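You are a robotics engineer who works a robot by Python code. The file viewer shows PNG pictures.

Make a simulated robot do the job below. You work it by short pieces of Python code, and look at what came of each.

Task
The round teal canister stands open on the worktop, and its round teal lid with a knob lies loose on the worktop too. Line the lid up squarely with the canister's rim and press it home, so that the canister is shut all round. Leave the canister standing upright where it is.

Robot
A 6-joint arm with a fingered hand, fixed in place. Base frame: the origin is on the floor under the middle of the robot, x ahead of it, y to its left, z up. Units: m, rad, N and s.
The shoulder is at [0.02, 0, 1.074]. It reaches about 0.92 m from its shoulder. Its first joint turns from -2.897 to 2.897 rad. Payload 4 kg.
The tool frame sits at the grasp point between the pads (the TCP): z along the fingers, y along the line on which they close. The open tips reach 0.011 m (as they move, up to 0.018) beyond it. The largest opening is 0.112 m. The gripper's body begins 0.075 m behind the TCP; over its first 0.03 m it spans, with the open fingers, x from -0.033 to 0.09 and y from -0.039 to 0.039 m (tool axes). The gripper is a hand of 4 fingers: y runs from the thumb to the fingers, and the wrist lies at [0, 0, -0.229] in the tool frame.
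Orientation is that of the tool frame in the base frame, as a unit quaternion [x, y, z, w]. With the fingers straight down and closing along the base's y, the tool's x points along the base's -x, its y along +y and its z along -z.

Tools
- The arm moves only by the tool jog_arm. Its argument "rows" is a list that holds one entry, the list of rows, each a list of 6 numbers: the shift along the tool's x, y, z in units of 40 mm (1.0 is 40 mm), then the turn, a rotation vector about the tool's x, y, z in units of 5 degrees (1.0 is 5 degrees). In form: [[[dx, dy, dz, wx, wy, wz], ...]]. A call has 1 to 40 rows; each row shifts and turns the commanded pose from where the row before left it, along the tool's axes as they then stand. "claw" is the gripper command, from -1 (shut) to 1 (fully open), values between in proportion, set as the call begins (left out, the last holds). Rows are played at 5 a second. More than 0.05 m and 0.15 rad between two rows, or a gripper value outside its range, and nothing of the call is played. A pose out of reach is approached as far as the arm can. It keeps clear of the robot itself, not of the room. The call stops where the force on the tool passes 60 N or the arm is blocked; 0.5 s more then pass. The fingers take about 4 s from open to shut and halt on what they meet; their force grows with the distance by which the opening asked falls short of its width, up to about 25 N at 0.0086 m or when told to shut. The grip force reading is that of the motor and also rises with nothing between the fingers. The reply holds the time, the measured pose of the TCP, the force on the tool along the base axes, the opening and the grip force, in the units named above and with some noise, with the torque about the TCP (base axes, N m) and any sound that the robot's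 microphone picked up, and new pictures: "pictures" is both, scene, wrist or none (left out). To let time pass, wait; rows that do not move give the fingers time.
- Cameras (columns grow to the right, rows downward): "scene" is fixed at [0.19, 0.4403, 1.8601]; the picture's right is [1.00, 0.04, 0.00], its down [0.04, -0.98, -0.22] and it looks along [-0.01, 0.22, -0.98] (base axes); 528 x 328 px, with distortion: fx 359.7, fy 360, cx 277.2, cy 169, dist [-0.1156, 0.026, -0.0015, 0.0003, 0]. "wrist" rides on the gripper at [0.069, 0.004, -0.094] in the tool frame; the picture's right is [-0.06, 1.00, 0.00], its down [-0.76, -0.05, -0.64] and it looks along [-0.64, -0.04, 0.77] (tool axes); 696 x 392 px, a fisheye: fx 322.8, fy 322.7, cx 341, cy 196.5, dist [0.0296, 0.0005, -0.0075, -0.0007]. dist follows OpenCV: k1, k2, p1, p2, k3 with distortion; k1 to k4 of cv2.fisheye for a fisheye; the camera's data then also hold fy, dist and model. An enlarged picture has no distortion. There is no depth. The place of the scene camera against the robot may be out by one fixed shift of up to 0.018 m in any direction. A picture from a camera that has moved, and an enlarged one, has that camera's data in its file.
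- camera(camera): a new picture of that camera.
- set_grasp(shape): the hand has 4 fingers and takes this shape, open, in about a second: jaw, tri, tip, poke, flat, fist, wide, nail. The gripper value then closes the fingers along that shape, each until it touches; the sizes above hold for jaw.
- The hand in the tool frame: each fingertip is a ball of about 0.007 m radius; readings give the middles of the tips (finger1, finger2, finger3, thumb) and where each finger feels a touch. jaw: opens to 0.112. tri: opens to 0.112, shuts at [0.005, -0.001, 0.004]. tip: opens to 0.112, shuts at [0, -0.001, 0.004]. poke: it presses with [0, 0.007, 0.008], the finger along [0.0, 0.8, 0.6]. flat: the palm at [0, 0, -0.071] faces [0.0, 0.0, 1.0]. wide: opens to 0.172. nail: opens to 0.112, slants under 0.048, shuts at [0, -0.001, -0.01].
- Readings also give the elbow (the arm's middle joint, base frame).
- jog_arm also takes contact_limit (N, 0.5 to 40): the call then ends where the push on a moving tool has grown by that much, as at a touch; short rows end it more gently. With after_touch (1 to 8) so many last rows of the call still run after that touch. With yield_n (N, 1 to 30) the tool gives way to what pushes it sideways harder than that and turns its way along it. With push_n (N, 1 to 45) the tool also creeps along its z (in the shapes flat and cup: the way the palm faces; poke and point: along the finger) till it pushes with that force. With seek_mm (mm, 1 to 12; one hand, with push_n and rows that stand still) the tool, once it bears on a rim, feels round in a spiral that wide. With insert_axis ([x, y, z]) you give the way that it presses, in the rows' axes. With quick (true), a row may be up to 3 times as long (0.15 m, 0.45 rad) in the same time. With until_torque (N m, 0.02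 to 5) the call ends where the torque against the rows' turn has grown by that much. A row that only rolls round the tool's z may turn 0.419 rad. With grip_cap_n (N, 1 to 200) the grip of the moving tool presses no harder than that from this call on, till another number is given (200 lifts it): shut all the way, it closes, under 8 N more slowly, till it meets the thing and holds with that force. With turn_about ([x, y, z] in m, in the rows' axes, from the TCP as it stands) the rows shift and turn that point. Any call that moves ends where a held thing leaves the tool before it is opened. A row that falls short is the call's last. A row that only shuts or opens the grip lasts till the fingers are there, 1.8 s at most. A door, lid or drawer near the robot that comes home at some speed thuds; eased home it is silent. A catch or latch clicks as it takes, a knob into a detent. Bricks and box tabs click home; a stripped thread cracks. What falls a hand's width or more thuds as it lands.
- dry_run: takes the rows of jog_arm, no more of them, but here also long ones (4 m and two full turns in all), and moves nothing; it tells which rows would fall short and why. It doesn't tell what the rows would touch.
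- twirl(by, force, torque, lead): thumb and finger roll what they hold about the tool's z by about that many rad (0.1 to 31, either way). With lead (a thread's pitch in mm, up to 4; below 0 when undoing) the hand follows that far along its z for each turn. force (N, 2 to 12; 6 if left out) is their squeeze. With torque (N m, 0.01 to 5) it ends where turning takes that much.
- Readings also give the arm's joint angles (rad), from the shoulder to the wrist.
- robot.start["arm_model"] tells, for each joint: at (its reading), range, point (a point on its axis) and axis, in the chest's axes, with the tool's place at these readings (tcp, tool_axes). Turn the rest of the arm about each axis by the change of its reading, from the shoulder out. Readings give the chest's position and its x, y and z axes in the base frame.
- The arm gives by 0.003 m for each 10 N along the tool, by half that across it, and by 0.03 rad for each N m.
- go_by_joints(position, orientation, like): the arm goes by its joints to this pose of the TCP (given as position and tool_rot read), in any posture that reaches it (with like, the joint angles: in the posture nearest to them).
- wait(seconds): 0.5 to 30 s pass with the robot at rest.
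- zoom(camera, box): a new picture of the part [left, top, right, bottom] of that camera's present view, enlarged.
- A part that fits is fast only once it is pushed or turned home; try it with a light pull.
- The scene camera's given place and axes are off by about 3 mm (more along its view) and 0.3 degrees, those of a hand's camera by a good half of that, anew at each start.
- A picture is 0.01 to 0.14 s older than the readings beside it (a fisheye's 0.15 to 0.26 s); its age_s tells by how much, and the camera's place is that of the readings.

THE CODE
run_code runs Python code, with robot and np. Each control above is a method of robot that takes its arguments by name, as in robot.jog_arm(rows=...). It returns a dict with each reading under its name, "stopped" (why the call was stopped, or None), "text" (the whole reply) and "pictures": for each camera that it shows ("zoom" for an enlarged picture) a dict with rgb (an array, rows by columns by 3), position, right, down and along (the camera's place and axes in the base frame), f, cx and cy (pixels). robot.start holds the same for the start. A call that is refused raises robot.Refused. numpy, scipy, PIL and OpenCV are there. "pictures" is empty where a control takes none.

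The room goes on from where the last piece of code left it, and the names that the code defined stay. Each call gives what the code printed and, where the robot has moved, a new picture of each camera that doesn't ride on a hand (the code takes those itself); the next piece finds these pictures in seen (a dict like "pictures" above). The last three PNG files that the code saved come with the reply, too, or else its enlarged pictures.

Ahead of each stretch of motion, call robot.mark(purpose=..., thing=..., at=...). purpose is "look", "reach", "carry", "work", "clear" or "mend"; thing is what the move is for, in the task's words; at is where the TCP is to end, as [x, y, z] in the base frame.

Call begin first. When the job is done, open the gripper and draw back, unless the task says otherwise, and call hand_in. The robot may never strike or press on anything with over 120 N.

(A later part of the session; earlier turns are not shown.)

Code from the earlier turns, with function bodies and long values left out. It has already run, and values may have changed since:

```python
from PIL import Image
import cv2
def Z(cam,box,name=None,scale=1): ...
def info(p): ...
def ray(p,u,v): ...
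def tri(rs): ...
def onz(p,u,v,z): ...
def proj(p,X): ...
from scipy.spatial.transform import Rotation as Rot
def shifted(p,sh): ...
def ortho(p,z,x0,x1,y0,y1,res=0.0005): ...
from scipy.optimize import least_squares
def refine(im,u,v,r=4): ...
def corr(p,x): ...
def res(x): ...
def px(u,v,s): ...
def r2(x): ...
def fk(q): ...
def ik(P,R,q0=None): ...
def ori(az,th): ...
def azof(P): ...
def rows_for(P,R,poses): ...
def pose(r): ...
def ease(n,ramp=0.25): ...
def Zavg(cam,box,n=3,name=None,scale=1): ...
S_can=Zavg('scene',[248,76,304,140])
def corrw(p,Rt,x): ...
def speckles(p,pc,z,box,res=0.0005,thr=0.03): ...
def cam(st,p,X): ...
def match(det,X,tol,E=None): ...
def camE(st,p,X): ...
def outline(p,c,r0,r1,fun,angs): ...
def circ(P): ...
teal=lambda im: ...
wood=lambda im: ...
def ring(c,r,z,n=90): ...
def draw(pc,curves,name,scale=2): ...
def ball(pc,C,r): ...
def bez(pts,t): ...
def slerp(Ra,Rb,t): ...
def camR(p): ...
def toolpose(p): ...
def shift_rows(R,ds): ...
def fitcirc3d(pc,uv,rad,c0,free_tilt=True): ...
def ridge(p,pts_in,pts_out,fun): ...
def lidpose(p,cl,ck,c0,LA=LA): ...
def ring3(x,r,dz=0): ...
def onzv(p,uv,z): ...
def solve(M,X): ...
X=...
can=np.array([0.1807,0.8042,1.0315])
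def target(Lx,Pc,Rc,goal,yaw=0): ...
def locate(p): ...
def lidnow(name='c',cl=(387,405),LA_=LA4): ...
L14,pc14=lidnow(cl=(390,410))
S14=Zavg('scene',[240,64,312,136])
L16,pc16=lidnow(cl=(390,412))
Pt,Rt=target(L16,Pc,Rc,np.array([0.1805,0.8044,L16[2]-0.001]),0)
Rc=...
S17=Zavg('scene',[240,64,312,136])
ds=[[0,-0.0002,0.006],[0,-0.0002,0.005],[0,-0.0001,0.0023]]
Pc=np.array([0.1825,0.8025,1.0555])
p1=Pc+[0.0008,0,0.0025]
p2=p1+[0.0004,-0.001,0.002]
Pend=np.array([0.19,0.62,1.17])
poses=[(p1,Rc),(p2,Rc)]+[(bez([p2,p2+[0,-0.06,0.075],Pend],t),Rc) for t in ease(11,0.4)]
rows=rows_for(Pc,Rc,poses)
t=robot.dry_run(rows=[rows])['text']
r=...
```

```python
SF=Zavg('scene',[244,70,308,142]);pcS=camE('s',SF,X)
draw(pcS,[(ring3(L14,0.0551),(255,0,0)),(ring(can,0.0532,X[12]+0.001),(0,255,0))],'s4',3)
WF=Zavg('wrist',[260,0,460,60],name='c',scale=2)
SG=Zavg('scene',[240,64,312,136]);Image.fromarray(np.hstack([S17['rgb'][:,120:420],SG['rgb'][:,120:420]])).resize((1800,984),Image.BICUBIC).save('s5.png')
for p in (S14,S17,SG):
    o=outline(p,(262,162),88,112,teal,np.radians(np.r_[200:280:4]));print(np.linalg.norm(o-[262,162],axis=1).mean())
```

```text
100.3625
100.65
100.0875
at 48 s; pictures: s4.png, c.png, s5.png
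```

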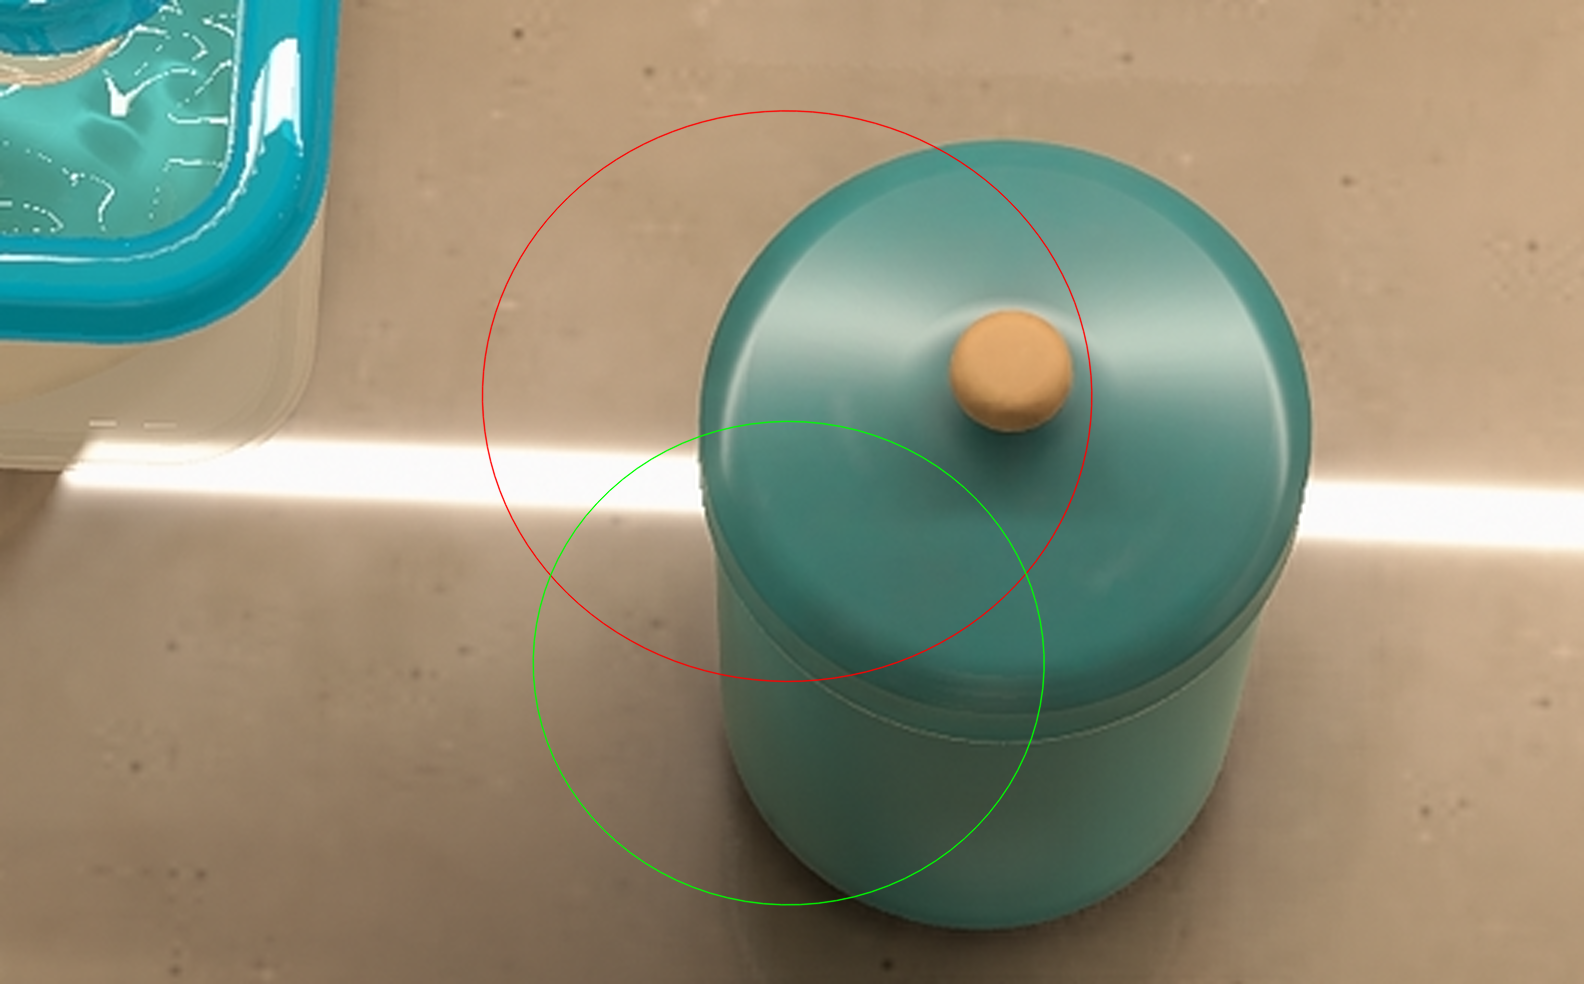

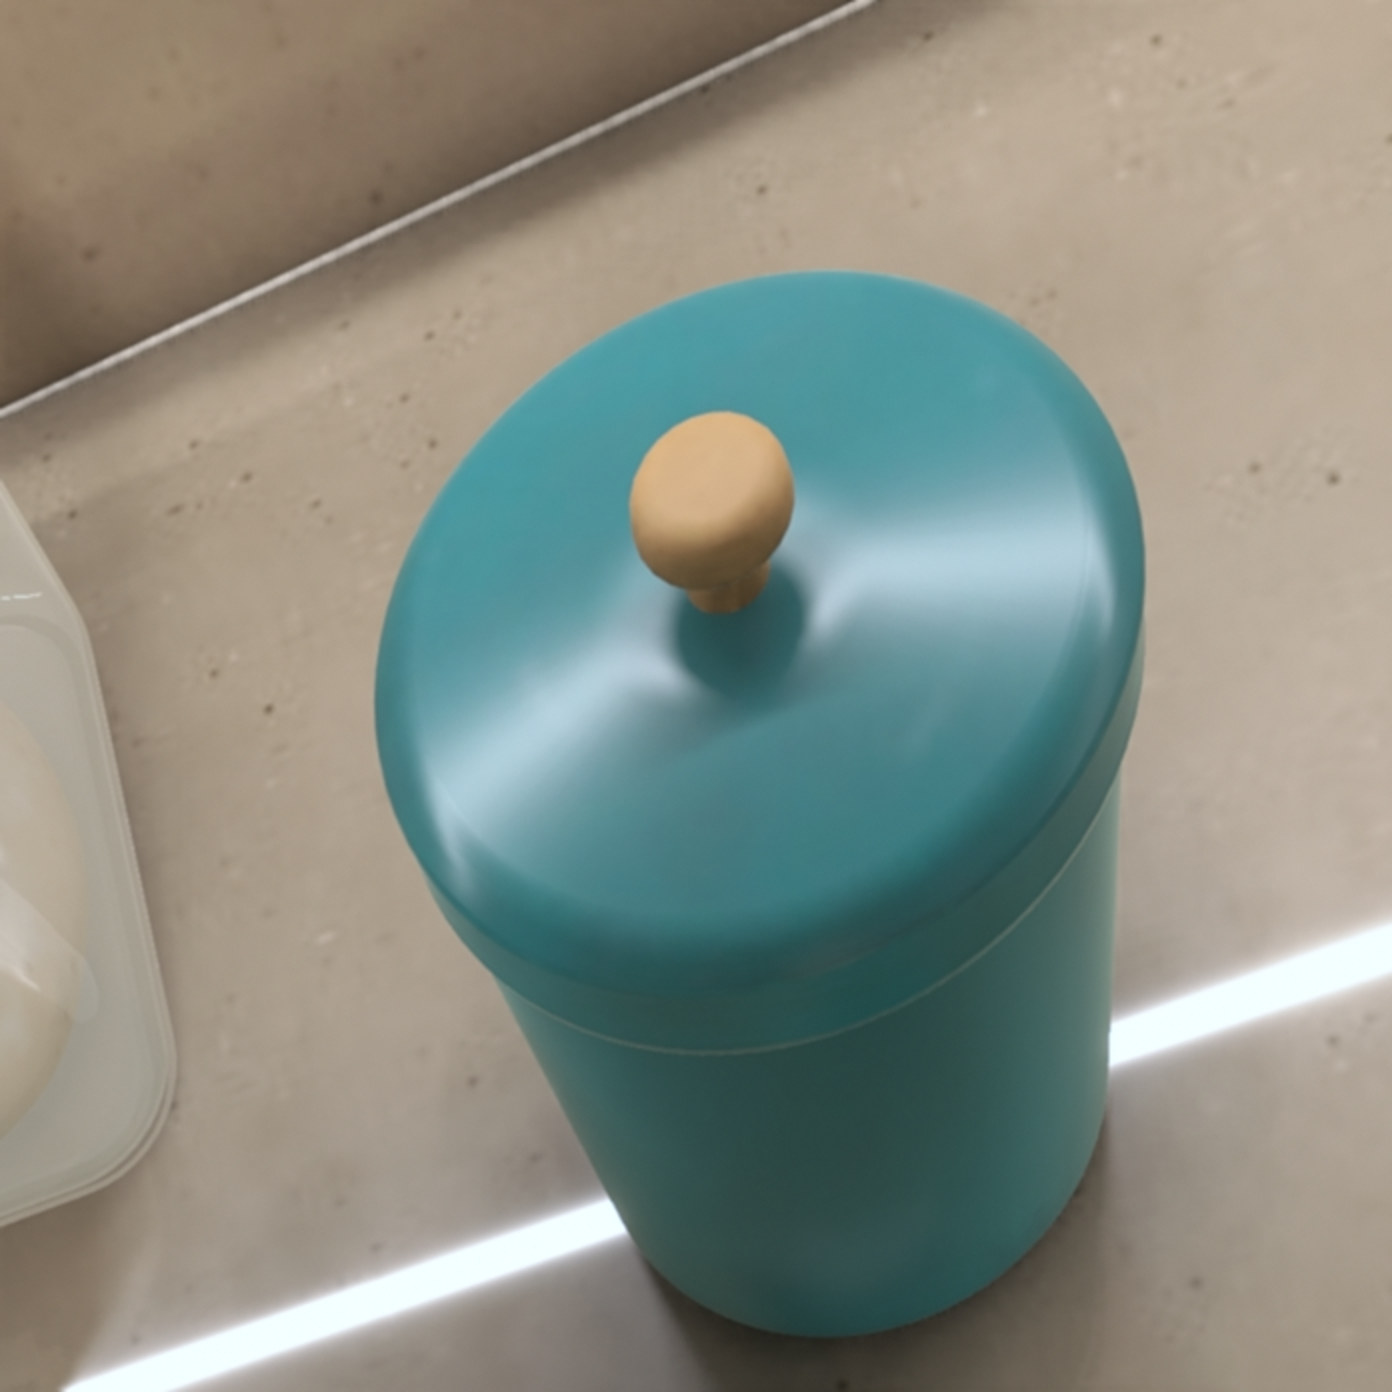

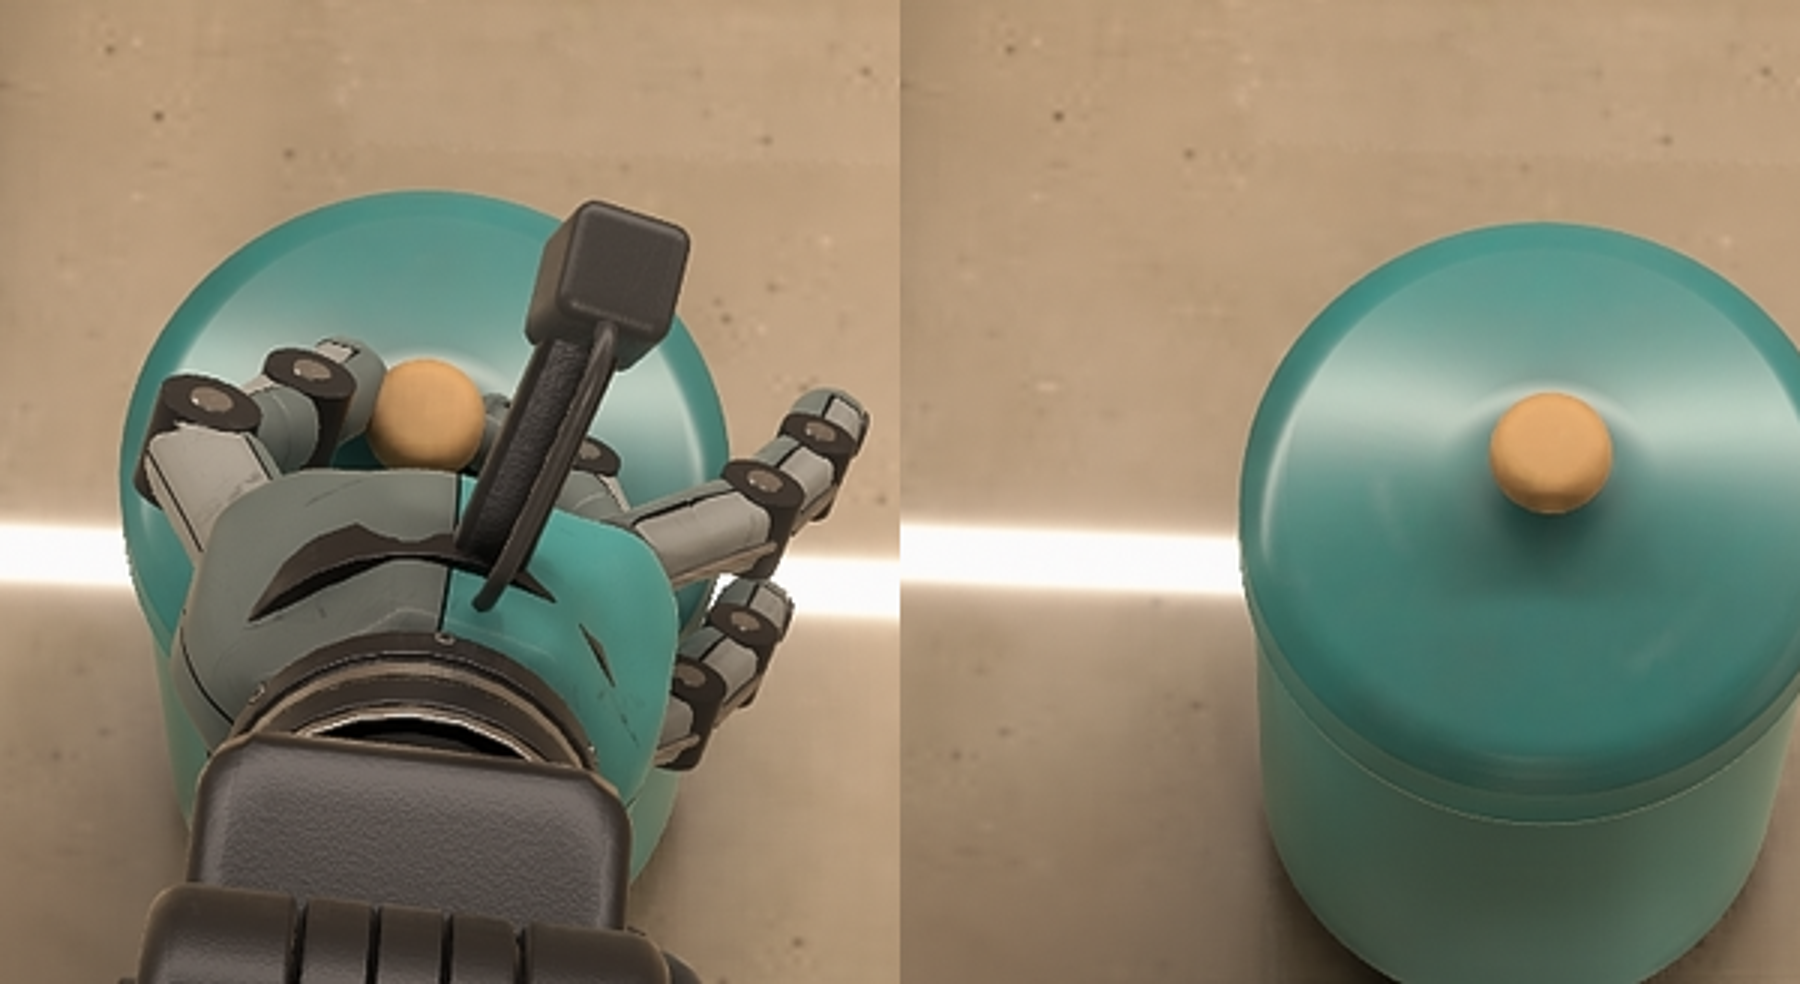

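```python
SH=Zavg('scene',[256,74,328,146]);pcS=camE('s',SH,X)
def edge(p,pin,pout,fun): return ridge(p,pin,pout,lambda im:-fun(im))
def arc(c,r,z,a0,a1,n=40):
    a=np.radians(np.linspace(a0,a1,n));return np.stack([c[0]+r*np.cos(a),c[1]+r*np.sin(a),np.full(n,z)],1)
def fitfix(Q,r): 
    f=least_squares(lambda c:np.linalg.norm(Q[:,:2]-c,axis=1)-r,g,loss='cauchy',f_scale=0.0003);return f.x
def canpos(p,g_):
    global g;g=np.array(g_)
    pc=camE('s',p,X)
    e=edge(p,proj(pc,arc(g,0.046,0.899,215,325)),proj(pc,arc(g,0.060,0.899,215,325)),teal)
    b=fitfix(onzv(pc,e,0.899),0.0532)
    e=edge(p,proj(pc,arc(g,0.050,1.035,5,175)),proj(pc,arc(g,0.063,1.035,5,175)),teal)
    return b,circ(onzv(pc,e,1.036))[0]
print('start',canpos(S_can,[0.1805,0.804])[0],'now',canpos(SF,[0.22,0.8]),canpos(SH,[0.22,0.8]))
WT=Zavg('wrist',[90,110,330,392],name='c',scale=1);Pt,Rt=toolpose(WT);pc=corrw(WT,Rt,X[6:12])
# thumb in the tool's y-z plane
ys=np.arange(-0.1,0.0,0.0002);zs=np.arange(0.03,-0.09,-0.0002);Y,Zz=np.meshgrid(ys,zs)
uv=proj(pc,np.stack([0*Y.ravel(),Y.ravel(),Zz.ravel()],1)@Rt.T+Pt).astype(np.float32)
im=cv2.remap(WT['rgb'],uv[:,0].reshape(Y.shape),uv[:,1].reshape(Y.shape),cv2.INTER_CUBIC);im[::50]=255;im[:,::50]=255;im[150]=[255,0,0]
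Image.fromarray(im).save('t.png')
sc=robot.camera(camera='scene')['pictures']['scene'];scc=corr(sc,X[:6])
print('bottle',[onz(scc,u,v,0.9) for u,v in ((372,168),(388,178))],onz(scc,423,135,1.15))
print('box',[onz(scc,240,90,z) for z in (1.0,1.05)])
Image.fromarray(sc['rgb']).resize((1584,984),Image.BICUBIC).save('sc.png')
```

```text
start [0.1806 0.8034] now (array([0.2204, 0.8008]), array([0.2203, 0.8   , 0.0551])) (array([0.2204, 0.8007]), array([0.2203, 0.8001, 0.0551]))
bottle [array([0.452 , 0.6713, 0.9   ]), array([0.4963, 0.6451, 0.9   ])] [0.4959 0.6884 1.15  ]
box [array([0.0872, 0.8389, 1.    ]), array([0.0937, 0.816 , 1.05  ])]
at 48 s; pictures: c.png, t.png, sc.png
```

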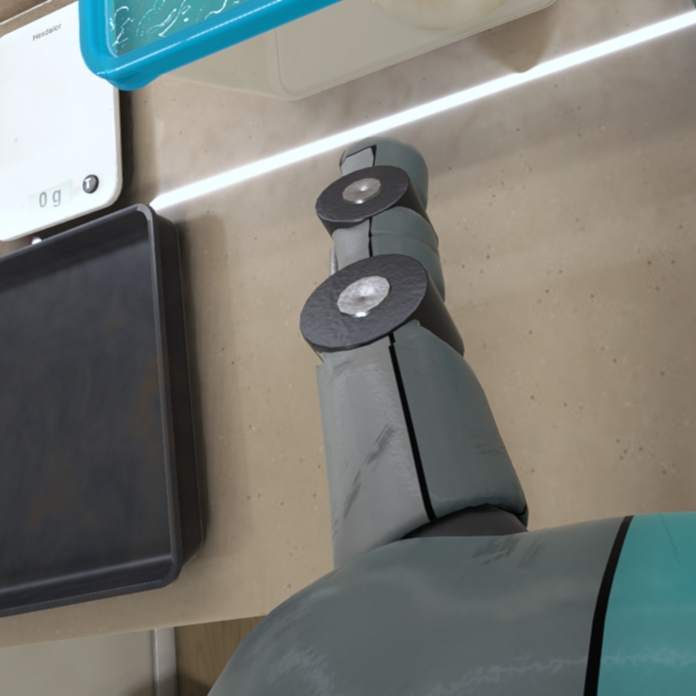

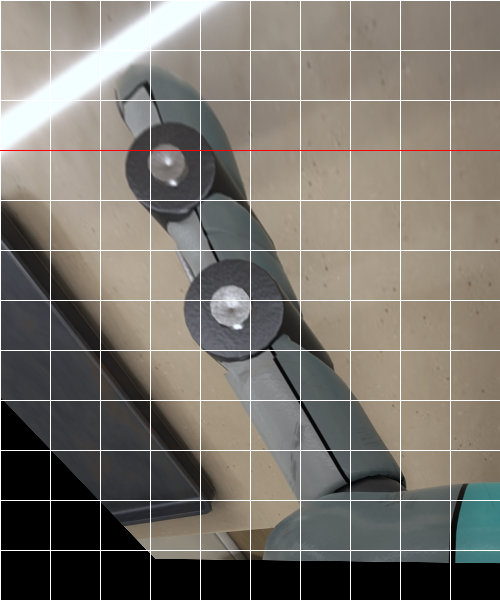

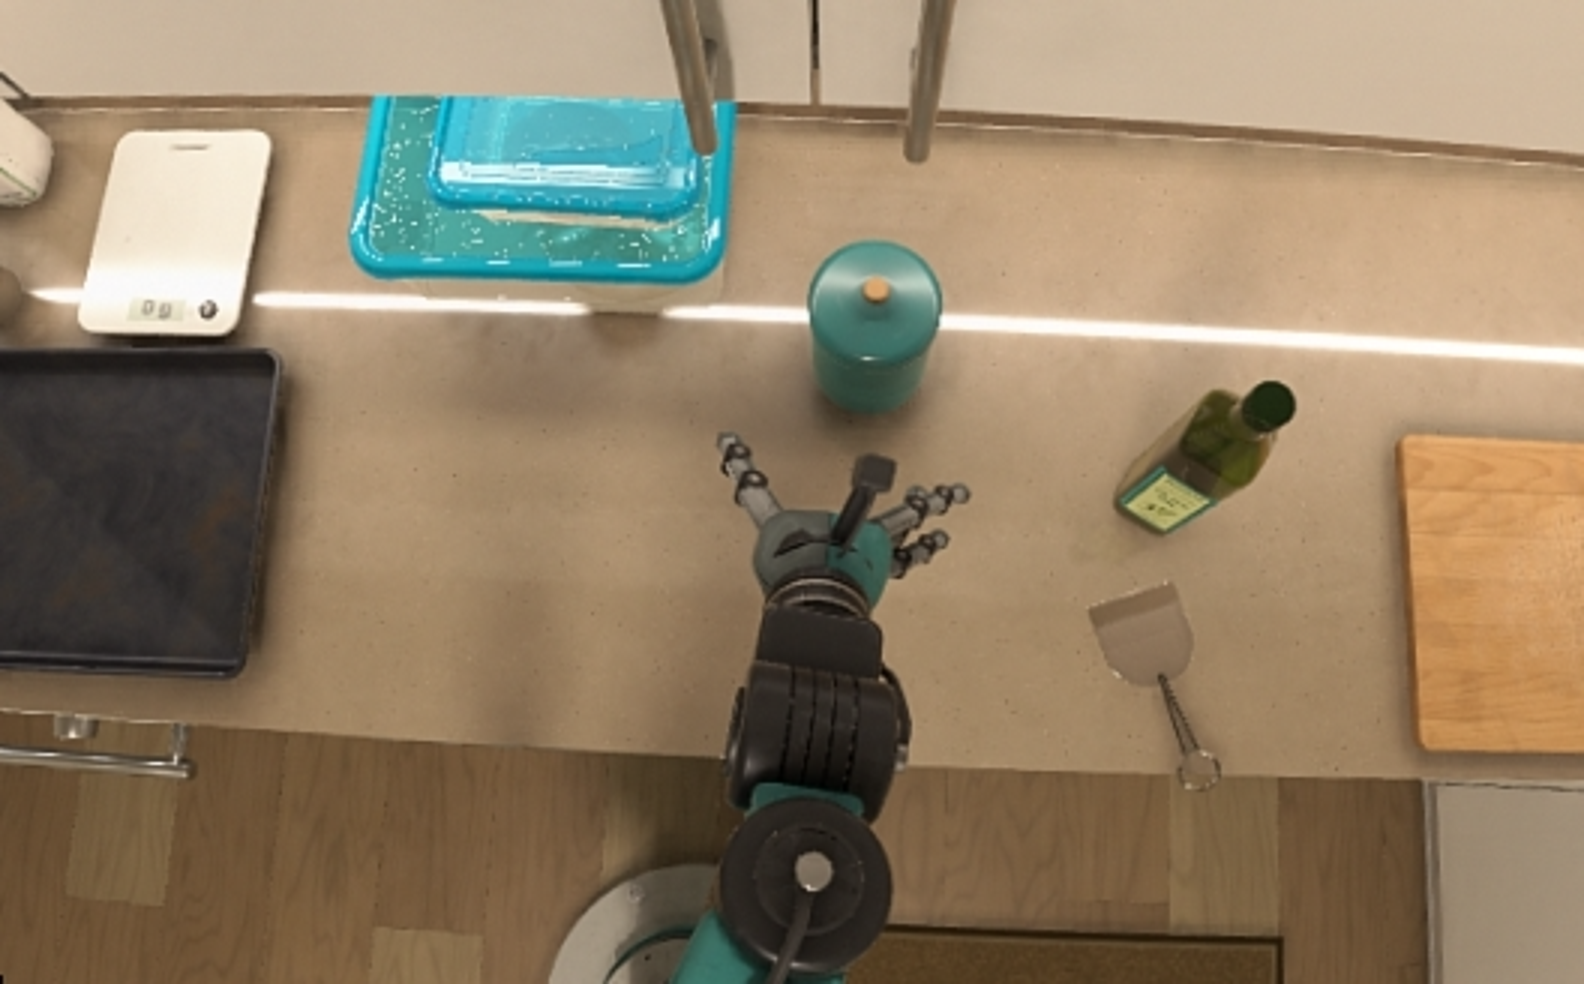

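```python
C0=np.array([0.1806,0.8034]);C1=np.array([0.2204,0.8007]);u=(C1-C0)/np.linalg.norm(C1-C0)
Pc,_=poses[-1]
TT=np.array([0,-0.0643,0.003])
Rp=ori(74,57)@Rot.from_rotvec([0,0,np.radians(-9)]).as_matrix();print(Rp[:,1])
tip0=np.r_[C1+u*(0.0532+0.0078+0.014),0.929]
Pp=tip0-Rp@TT;print(Pp,ik(Pp,Rp,r['joint angles']))
hand=[(TT,0.009),([0,-0.058,-0.01],0.011),([0,-0.047,-0.037],0.013),([0.0195,0.085,-0.009],0.009),([-0.0195,0.086,-0.01],0.009),([0,0.062,0.004],0.009),([-0.0195,0.06,-0.04],0.012),([0.0195,0.06,-0.04],0.012),([0,0,-0.095],0.055),([0,0,-0.16],0.06),([0,0,-0.229],0.07),([0.075,0,-0.1],0.025)]
Hc=np.array([h[0] for h in hand],float);Hr=np.array([h[1] for h in hand])
def clear(P,R):
    Q=Hc@R.T+P
    def cyl(c,rad,top): return (np.hypot(np.maximum(np.linalg.norm(Q[:,:2]-c,axis=1)-rad,0),np.maximum(Q[:,2]-top,0))-Hr).min()
    return min(cyl(C1,0.0555,1.047),cyl(C1,0.011,1.066)),cyl(np.array([0.488,0.682]),0.04,1.17),(Q[:,2]-Hr).min()-0.9
ctrl=[Pc,np.array([0.29,0.70,1.13]),Pp+[0.0,-0.02,0.13],Pp]
tt=np.linspace(0,1,200);cv=np.array([bez(ctrl,t) for t in tt]);sl=np.r_[0,np.cumsum(np.linalg.norm(np.diff(cv,axis=0),axis=1))]
def at(e): return bez(ctrl,np.interp(e*sl[-1],sl,tt)),slerp(Rc,Rp,min(1,e*1.3))
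print(sl[-1],np.min([clear(*at(e)) for e in tt],0))
pposes=[at(e) for e in ease(15,0.4)]
for p,R in pposes: print(p,np.array(clear(p,R)),ik(p,R,r['joint angles'])[0])
prow=rows_for(Pc,Rc,pposes)
print(robot.dry_run(rows=[prow+shift_rows(Rp,[np.r_[-u*0.027,0]]*2)])['text'])
```

```text
[ 0.9729 -0.1903  0.1312]
[0.3571 0.781  0.9391] (array([-1.1082,  1.2223,  0.    ,  0.8379, -0.1541,  0.0933,  1.3275]), np.float64(6.689328101834003e-10))
0.3507942283450004 [0.0006 0.0249 0.02  ]
[0.1924 0.6219 1.169 ] [0.1621 0.1709 0.2344] [-1.151   0.4306  0.      1.5789 -0.3308  0.3078  1.6699]
[0.1996 0.6277 1.166 ] [0.1574 0.1623 0.2323] [-1.1467  0.4502  0.      1.5578 -0.3255  0.3049  1.6562]
[0.2116 0.6374 1.1608] [0.1499 0.1481 0.2286] [-1.1398  0.4834  0.      1.522  -0.3166  0.2999  1.6335]
[0.2281 0.6509 1.1528] [0.1365 0.129  0.2228] [-1.1311  0.531   0.      1.4705 -0.3038  0.2925  1.6025]
[0.2488 0.668  1.1413] [0.1116 0.1058 0.2141] [-1.1214  0.594   0.      1.4023 -0.2869  0.282   1.5637]
[0.2729 0.6886 1.125 ] [0.0822 0.0804 0.2013] [-1.1119  0.6741  0.      1.3167 -0.2654  0.2669  1.5176]
[0.2973 0.7103 1.1037] [0.0511 0.0583 0.1839] [-1.1049  0.7649  0.      1.2228 -0.2405  0.2456  1.4686]
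[0.3187 0.7304 1.0781] [0.0202 0.0401 0.1621] [-1.1016  0.8581  0.      1.133  -0.2135  0.2162  1.4206]
[0.3359 0.7481 1.048 ] [0.001  0.0281 0.1318] [-1.1029  0.9513  0.      1.0536 -0.1841  0.1749  1.3739]
[0.3473 0.7615 1.0169] [0.005  0.0249 0.0979] [-1.1082  1.0338  0.      0.9955 -0.1548  0.124   1.3326]
[0.3532 0.7702 0.9897] [0.0082 0.0261 0.0706] [-1.1058  1.1053  0.      0.9295 -0.1565  0.1185  1.3304]
[0.3559 0.7757 0.9678] [0.0099 0.0282 0.0487] [-1.1059  1.1582  0.      0.8855 -0.1563  0.1098  1.3291]
[0.3569 0.7788 0.9519] [0.0105 0.0301 0.0328] [-1.1069  1.1943  0.      0.8579 -0.1553  0.1013  1.3282]
[0.3571 0.7805 0.9423] [0.0105 0.0312 0.0232] [-1.1078  1.2153  0.      0.8427 -0.1545  0.0954  1.3277]
[0.3571 0.781  0.9391] [0.0105 0.0316 0.02  ] [-1.1082  1.2223  0.      0.8379 -0.1541  0.0933  1.3275]
every row is in reach
fingertips at the last pose, as now bent (base frame): [[0.384, 0.77, 0.972], [0.366, 0.775, 0.947], [0.385, 0.748, 0.941], [0.242, 0.799, 0.93]]
at 48 s; pictures: scene
```

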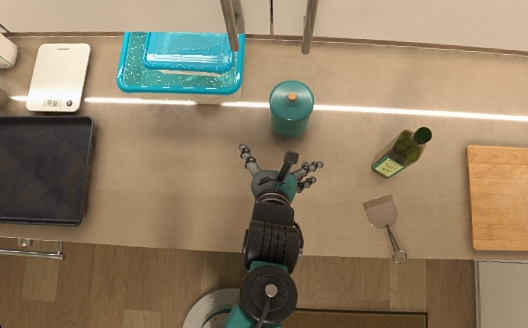

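```python
ctrl=[Pc,np.array([0.31,0.74,1.15]),Pp+[0.022,0.004,0.17],Pp]
cv=np.array([bez(ctrl,t) for t in tt]);sl=np.r_[0,np.cumsum(np.linalg.norm(np.diff(cv,axis=0),axis=1))]
m=np.min([clear(*at(e)) for e in tt[:170]],0);print(sl[-1],m)
pposes=[at(e) for e in ease(18,0.4)]
prow=rows_for(Pc,Rc,pposes);t=robot.dry_run(rows=[prow])['text'];print(t)
if m[0]>0.014 and m[1]>0.02 and t.startswith('every'):
    robot.mark(purpose='mend',thing='canister',at=Pp.tolist())
    r=robot.jog_arm(rows=[prow]);print(r['text']);Pc,Rc=pposes[-1]
    P,R=pose(r);print('thumb',R@np.array(r['fingertips'][3])+P,tip0)
    SI=Zavg('scene',[256,74,328,146],name='s4',scale=3);print(canpos(SI,C1))
    Image.fromarray(robot.camera(camera='wrist')['pictures']['wrist']['rgb']).resize((1392,784),Image.BICUBIC).save('w.png')
```

```text
0.38386957840251695 [0.0087 0.0264 0.0777]
every row is in reach
fingertips at the last pose, as now bent (base frame): [[0.438, 0.767, 0.972], [0.42, 0.771, 0.947], [0.439, 0.744, 0.942], [0.296, 0.795, 0.93]]
at 48 s; pictures: scene
```

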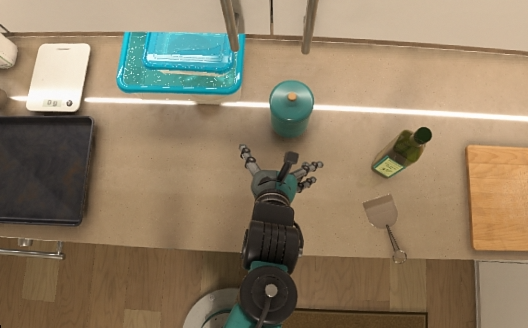

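```python
GAP=0.020
tip0=np.r_[C1+u*(0.0532+0.0078+GAP),0.929];Pp=tip0-Rp@TT
ctrl=[Pc,np.array([0.32,0.75,1.16]),Pp+[0.018,0.008,0.17],Pp]
cv=np.array([bez(ctrl,t) for t in tt]);sl=np.r_[0,np.cumsum(np.linalg.norm(np.diff(cv,axis=0),axis=1))]
m=np.min([clear(*at(e)) for e in tt],0);print(sl[-1],m)
pposes=[at(e) for e in ease(18,0.4)]
prow=rows_for(Pc,Rc,pposes);t=robot.dry_run(rows=[prow])['text'];print(t)
if m[0]>0.014 and m[1]>0.02 and t.startswith('every'):
    robot.mark(purpose='mend',thing='canister',at=Pp.tolist())
    r=robot.jog_arm(rows=[prow]);print(r['text']);Pc,Rc=pposes[-1]
    P,R=pose(r);print('thumb',R@np.array(r['fingertips'][3])+P,tip0)
    SI=Zavg('scene',[256,74,328,146],name='s4',scale=3);print(canpos(SI,C1))
    Image.fromarray(robot.camera(camera='wrist')['pictures']['wrist']['rgb']).resize((1392,784),Image.BICUBIC).save('w.png')
```

```text
0.39304052617184576 [0.0131 0.0256 0.02  ]
every row is in reach
fingertips at the last pose, as now bent (base frame): [[0.444, 0.766, 0.973], [0.426, 0.77, 0.947], [0.445, 0.744, 0.942], [0.302, 0.794, 0.931]]
at 48 s; pictures: scene
```

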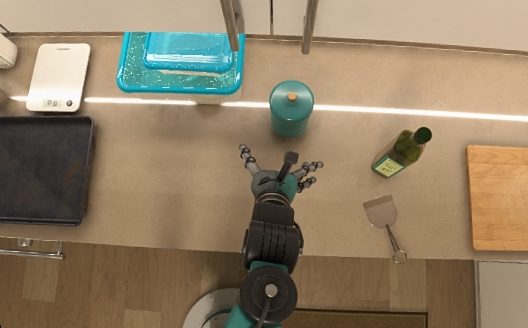

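```python
ctrl=[Pc,np.array([0.33,0.76,1.17]),Pp+[0.018,0.008,0.18],Pp]
cv=np.array([bez(ctrl,t) for t in tt]);sl=np.r_[0,np.cumsum(np.linalg.norm(np.diff(cv,axis=0),axis=1))]
m=np.min([clear(*at(e)) for e in tt],0);print(sl[-1],m)
pposes=[at(e) for e in ease(19,0.35)]
prow=rows_for(Pc,Rc,pposes);t=robot.dry_run(rows=[prow])['text'];print(t)
if m[0]>0.014 and m[1]>0.02 and t.startswith('every'):
    robot.mark(purpose='mend',thing='canister',at=Pp.tolist())
    r=robot.jog_arm(rows=[prow]);print(r['text']);Pc,Rc=pposes[-1]
    P,R=pose(r);print('thumb',R@np.array(r['fingertips'][3])+P,tip0)
    SI=Zavg('scene',[256,74,328,146],name='s4',scale=3);print(canpos(SI,C1))
    Image.fromarray(robot.camera(camera='wrist')['pictures']['wrist']['rgb']).resize((1392,784),Image.BICUBIC).save('w.png')
```

```text
0.40281423185566323 [0.0157 0.0258 0.02  ]
every row is in reach
fingertips at the last pose, as now bent (base frame): [[0.444, 0.766, 0.972], [0.426, 0.77, 0.947], [0.445, 0.744, 0.942], [0.302, 0.794, 0.93]]
clock: 51.9
position: [0.3639, 0.7799, 0.941]
tool_rot: [0.658, 0.582, 0.404, -0.256]
force: [-0.4, 0.4, 0.3]
torque: [-0.01, -0.02, -0.02]
grip_width: 0.112
grip_force: 0.1
shape: tip
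fingertips: [[0.0195, 0.0849, -0.0087], [0.0009, 0.0621, 0.0036], [-0.0196, 0.0863, -0.0104], [-0.0002, -0.0643, 0.0029]]
joint angles: [-1.1, 1.227, 0.0, 0.824, -0.159, 0.101, 1.325]
elbow: [0.1917, 0.336, 1.1704]
joints allow a turn about the tool's z of: [1.571, -4.189]
chest position: [0.001, 0.0009, 1.0745]
chest axes: [[1.0, 0.0, 0.0], [0.0, 1.0, 0.0], [0.0, 0.0, 1.0]]
thumb [0.3021 0.7945 0.9307] [0.3012 0.7952 0.929 ]
(array([0.2203, 0.8007]), array([0.2203, 0.8   , 0.0551]))
at 52 s; pictures: scene, s4.png, w.png
```

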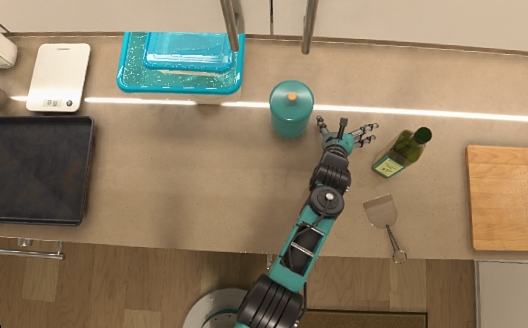

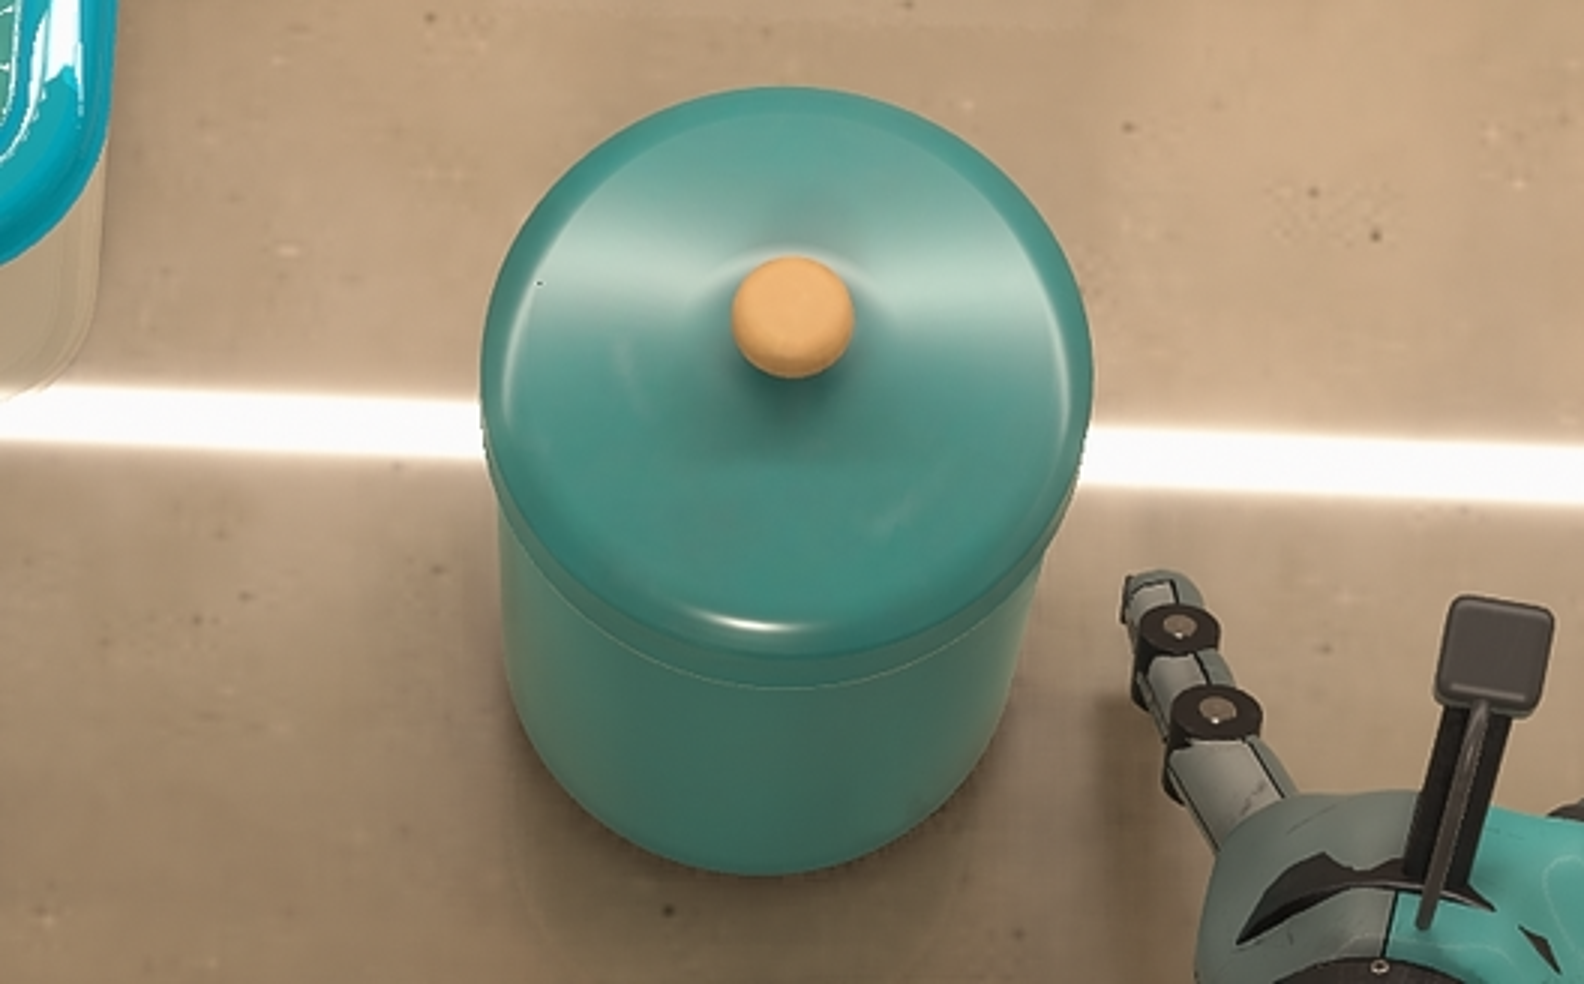

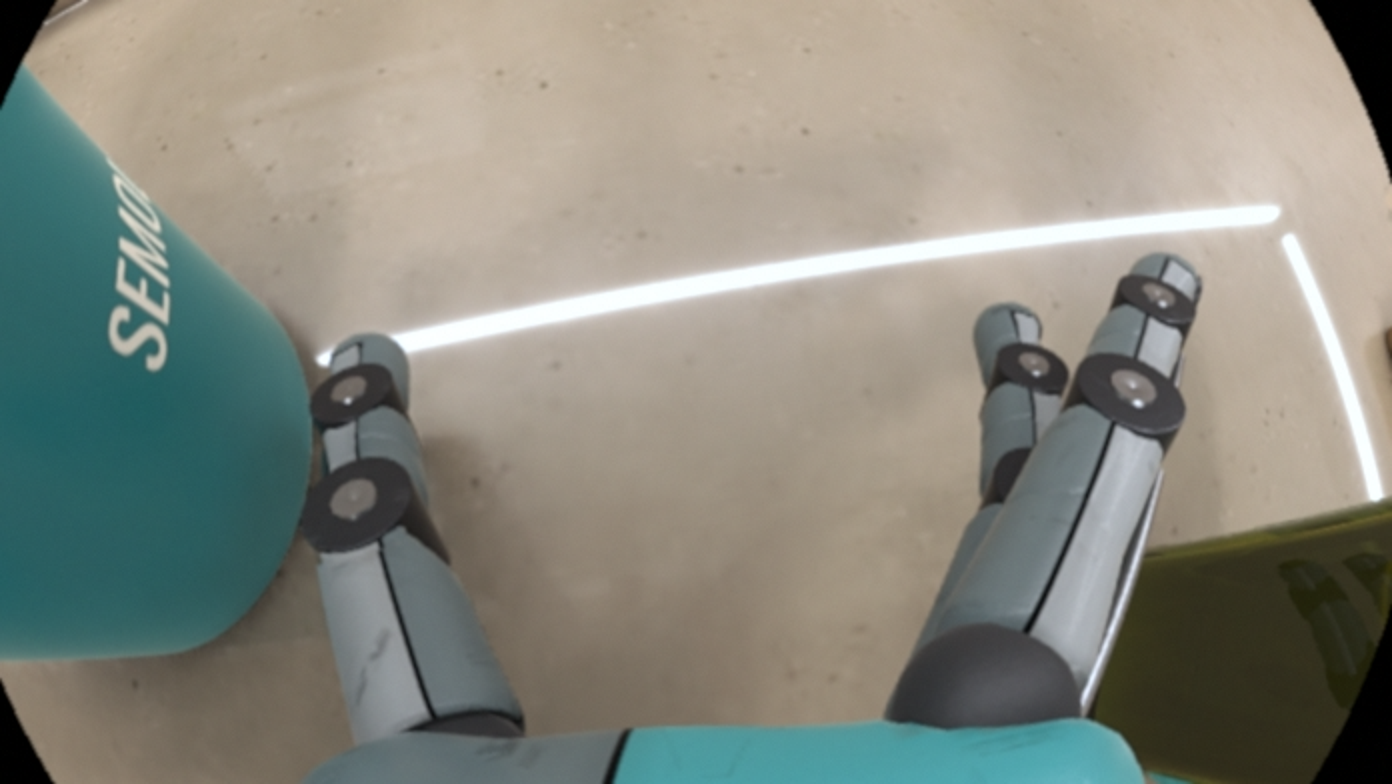

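```python
print('outermost',onz(camE('s',SI,X),*px(1122,605,3),0.929))
robot.mark(purpose='mend',thing='canister',at=(Pc+np.r_[-u*0.06,0]).tolist())
ds=[np.r_[-u*0.005,0] for _ in range(9)]
ds[0]=ds[0]*0.9+[0,-0.001,-0.001]
r=robot.jog_arm(rows=[shift_rows(Rc,ds)],contact_limit=8);print(r['text']);Pc=Pc+np.sum(ds,0)
```

```text
outermost [0.2926 0.7981 0.929 ]
clock: 54.2
position: [0.3188, 0.7801, 0.9403]
tool_rot: [0.658, 0.582, 0.404, -0.256]
force: [1.1, -0.3, 0.0]
torque: [0.03, 0.0, -0.01]
grip_width: 0.112
grip_force: 0.0
shape: tip
fingertips: [[0.0195, 0.0849, -0.0087], [0.0009, 0.0621, 0.0036], [-0.0196, 0.0863, -0.0104], [-0.0001, -0.0651, 0.0027]]
touch: [-, -, -, [0.0, -0.0725, -0.0002]]
joint angles: [-1.169, 1.161, 0.0, 0.979, -0.099, 0.009, 1.347]
elbow: [0.1662, 0.3421, 1.1965]
joints allow a turn about the tool's z of: [1.571, -4.363]
chest position: [0.001, 0.0009, 1.0745]
chest axes: [[1.0, 0.0, 0.0], [0.0, 1.0, 0.0], [0.0, 0.0, 1.0]]
at 54 s; pictures: scene
```

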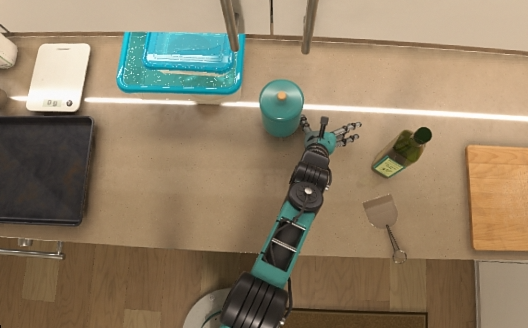

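```python
SI=Zavg('scene',[246,74,318,146]);cp=canpos(SI,C1-u*0.024);print(cp,C0)
draw(camE('s',SI,X),[(ring(C0,0.0532,0.899),(0,255,0)),(ring(cp[0],0.0532,0.899),(255,0,0))],'s4',3)
```

```text
(array([0.1954, 0.802 ]), array([0.1954, 0.8013, 0.0551])) [0.1806 0.8034]
at 54 s; pictures: s4.png
```

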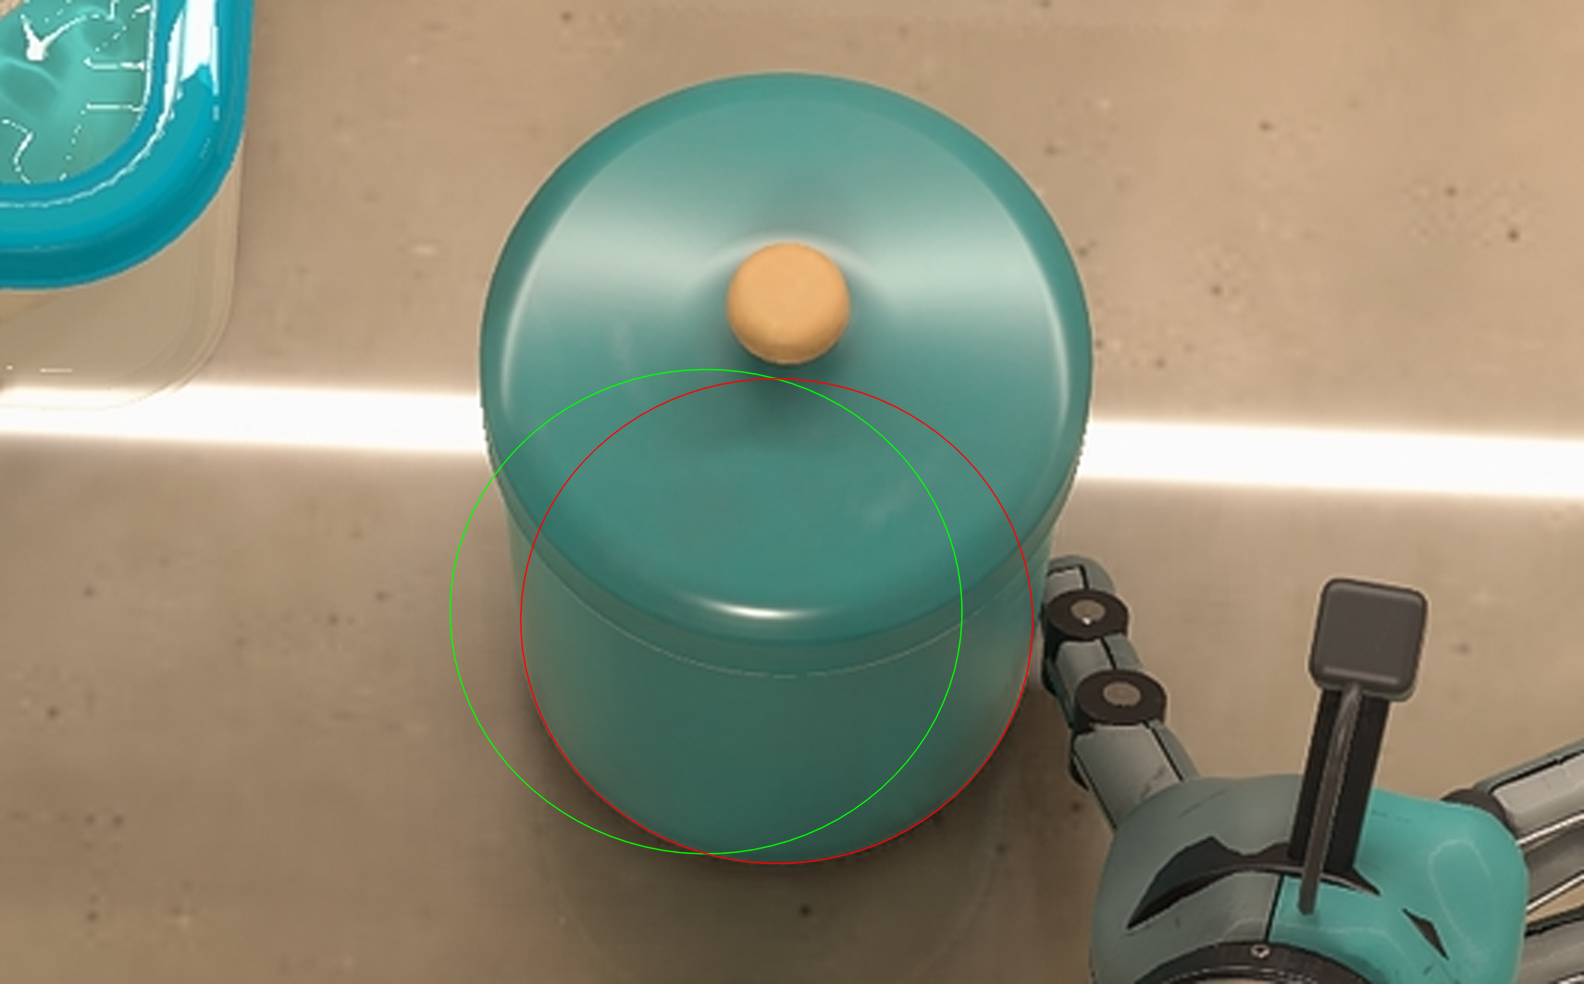

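```python
d=np.r_[C0-cp[0],0]
robot.mark(purpose='mend',thing='canister',at=(Pc+d).tolist())
r=robot.jog_arm(rows=[shift_rows(Rc,[d/3]*3)],contact_limit=8);Pc=Pc+d;print(r['clock'],r['force'],r.get('heard'),r['stopped'])
C1=C0.copy()
Pend=np.array([0.265,0.63,1.10])
poses=[(bez([Pc,Pc+[0.025,-0.04,0.02],Pend],t),Rc) for t in ease(11,0.4)]
cl=np.array([clear(*p) for p in [(Pc,Rc)]+poses]);print(cl.T)
rows=rows_for(Pc,Rc,poses);t=robot.dry_run(rows=[rows])['text'];print(t)
if not r['stopped'] and t.startswith('every') and (np.diff(cl[:,0])>0).all():
    robot.mark(purpose='clear',thing='canister',at=Pend.tolist())
    r=robot.jog_arm(rows=[rows]);print(r['text']);Pc=Pend
```

```text
55.3 [0.7, 0.0, -0.4] None None
[[-0.0029 -0.0019  0.0008  0.0052  0.0112  0.0201  0.0323  0.0493  0.0672
   0.0854  0.0992  0.1043]
 [ 0.0734  0.0719  0.0677  0.0614  0.0544  0.0504  0.0544  0.0653  0.0797
   0.0938  0.1038  0.1074]
 [ 0.019   0.0197  0.0223  0.0281  0.0391  0.058   0.0824  0.1123  0.1401
   0.1621  0.1761  0.1809]]
every row is in reach
fingertips at the last pose, as now bent (base frame): [[0.345, 0.615, 1.133], [0.327, 0.619, 1.107], [0.346, 0.593, 1.102], [0.203, 0.643, 1.091]]
clock: 58.0
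position: [0.2647, 0.6283, 1.1018]
tool_rot: [0.658, 0.582, 0.404, -0.256]
force: [0.0, -0.1, -0.1]
torque: [-0.01, 0.02, -0.03]
grip_width: 0.1108
grip_force: 0.1
shape: tip
fingertips: [[0.0195, 0.0849, -0.0087], [0.0009, 0.0621, 0.0036], [-0.0196, 0.0863, -0.0104], [-0.0002, -0.064, 0.0028]]
joint angles: [-1.143, 0.531, 0.0, 1.738, -0.122, -0.117, 1.318]
elbow: [0.1166, 0.2088, 1.3922]
joints allow a turn about the tool's z of: [1.571, -4.189]
chest position: [0.001, 0.0008, 1.0745]
chest axes: [[1.0, 0.0, 0.0], [0.0, 1.0, 0.0], [0.0, 0.0, 1.0]]
at 58 s; pictures: scene
```

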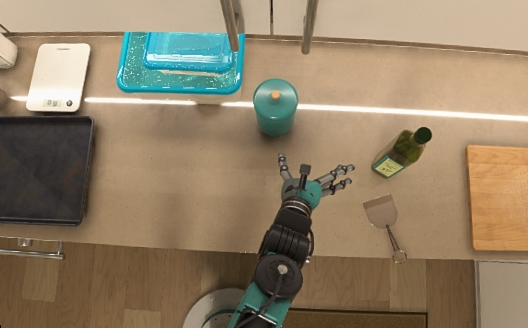

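```python
SI=Zavg('scene',[240,74,312,146]);cp=canpos(SI,C0);print(cp,C0)
draw(camE('s',SI,X),[(ring(C0,0.0532,0.899),(0,255,0)),(ring3(L14,0.0551,-0.0163),(255,0,0))],'s4',3)
SG=Zavg('scene',[240,64,312,136]);Image.fromarray(np.hstack([S14['rgb'][:,120:420],SG['rgb'][:,120:420]])).resize((1800,984),Image.BICUBIC).save('s5.png')
w=robot.camera(camera='wrist')['pictures']['wrist']
q=camR(w).T@(np.r_[C0,0.99]-w['position']);uv=cv2.fisheye.distortPoints((q[:2]/q[2]).reshape(1,1,2),np.array([[w['f'],0,w['cx']],[0,w['fy'],w['cy']],[0,0,1]]),np.array(w['dist']))[0,0];print(uv)
WF=Zavg('wrist',[int(max(0,uv[0]-90)),int(max(0,uv[1]-90)),int(uv[0]+90),int(max(60,uv[1]+70))],name='c',scale=2)
```

```text
(array([0.1805, 0.8035]), array([0.1805, 0.8028, 0.0551])) [0.1806 0.8034]
[197.4456  61.4171]
at 58 s; pictures: s4.png, s5.png, c.png
```

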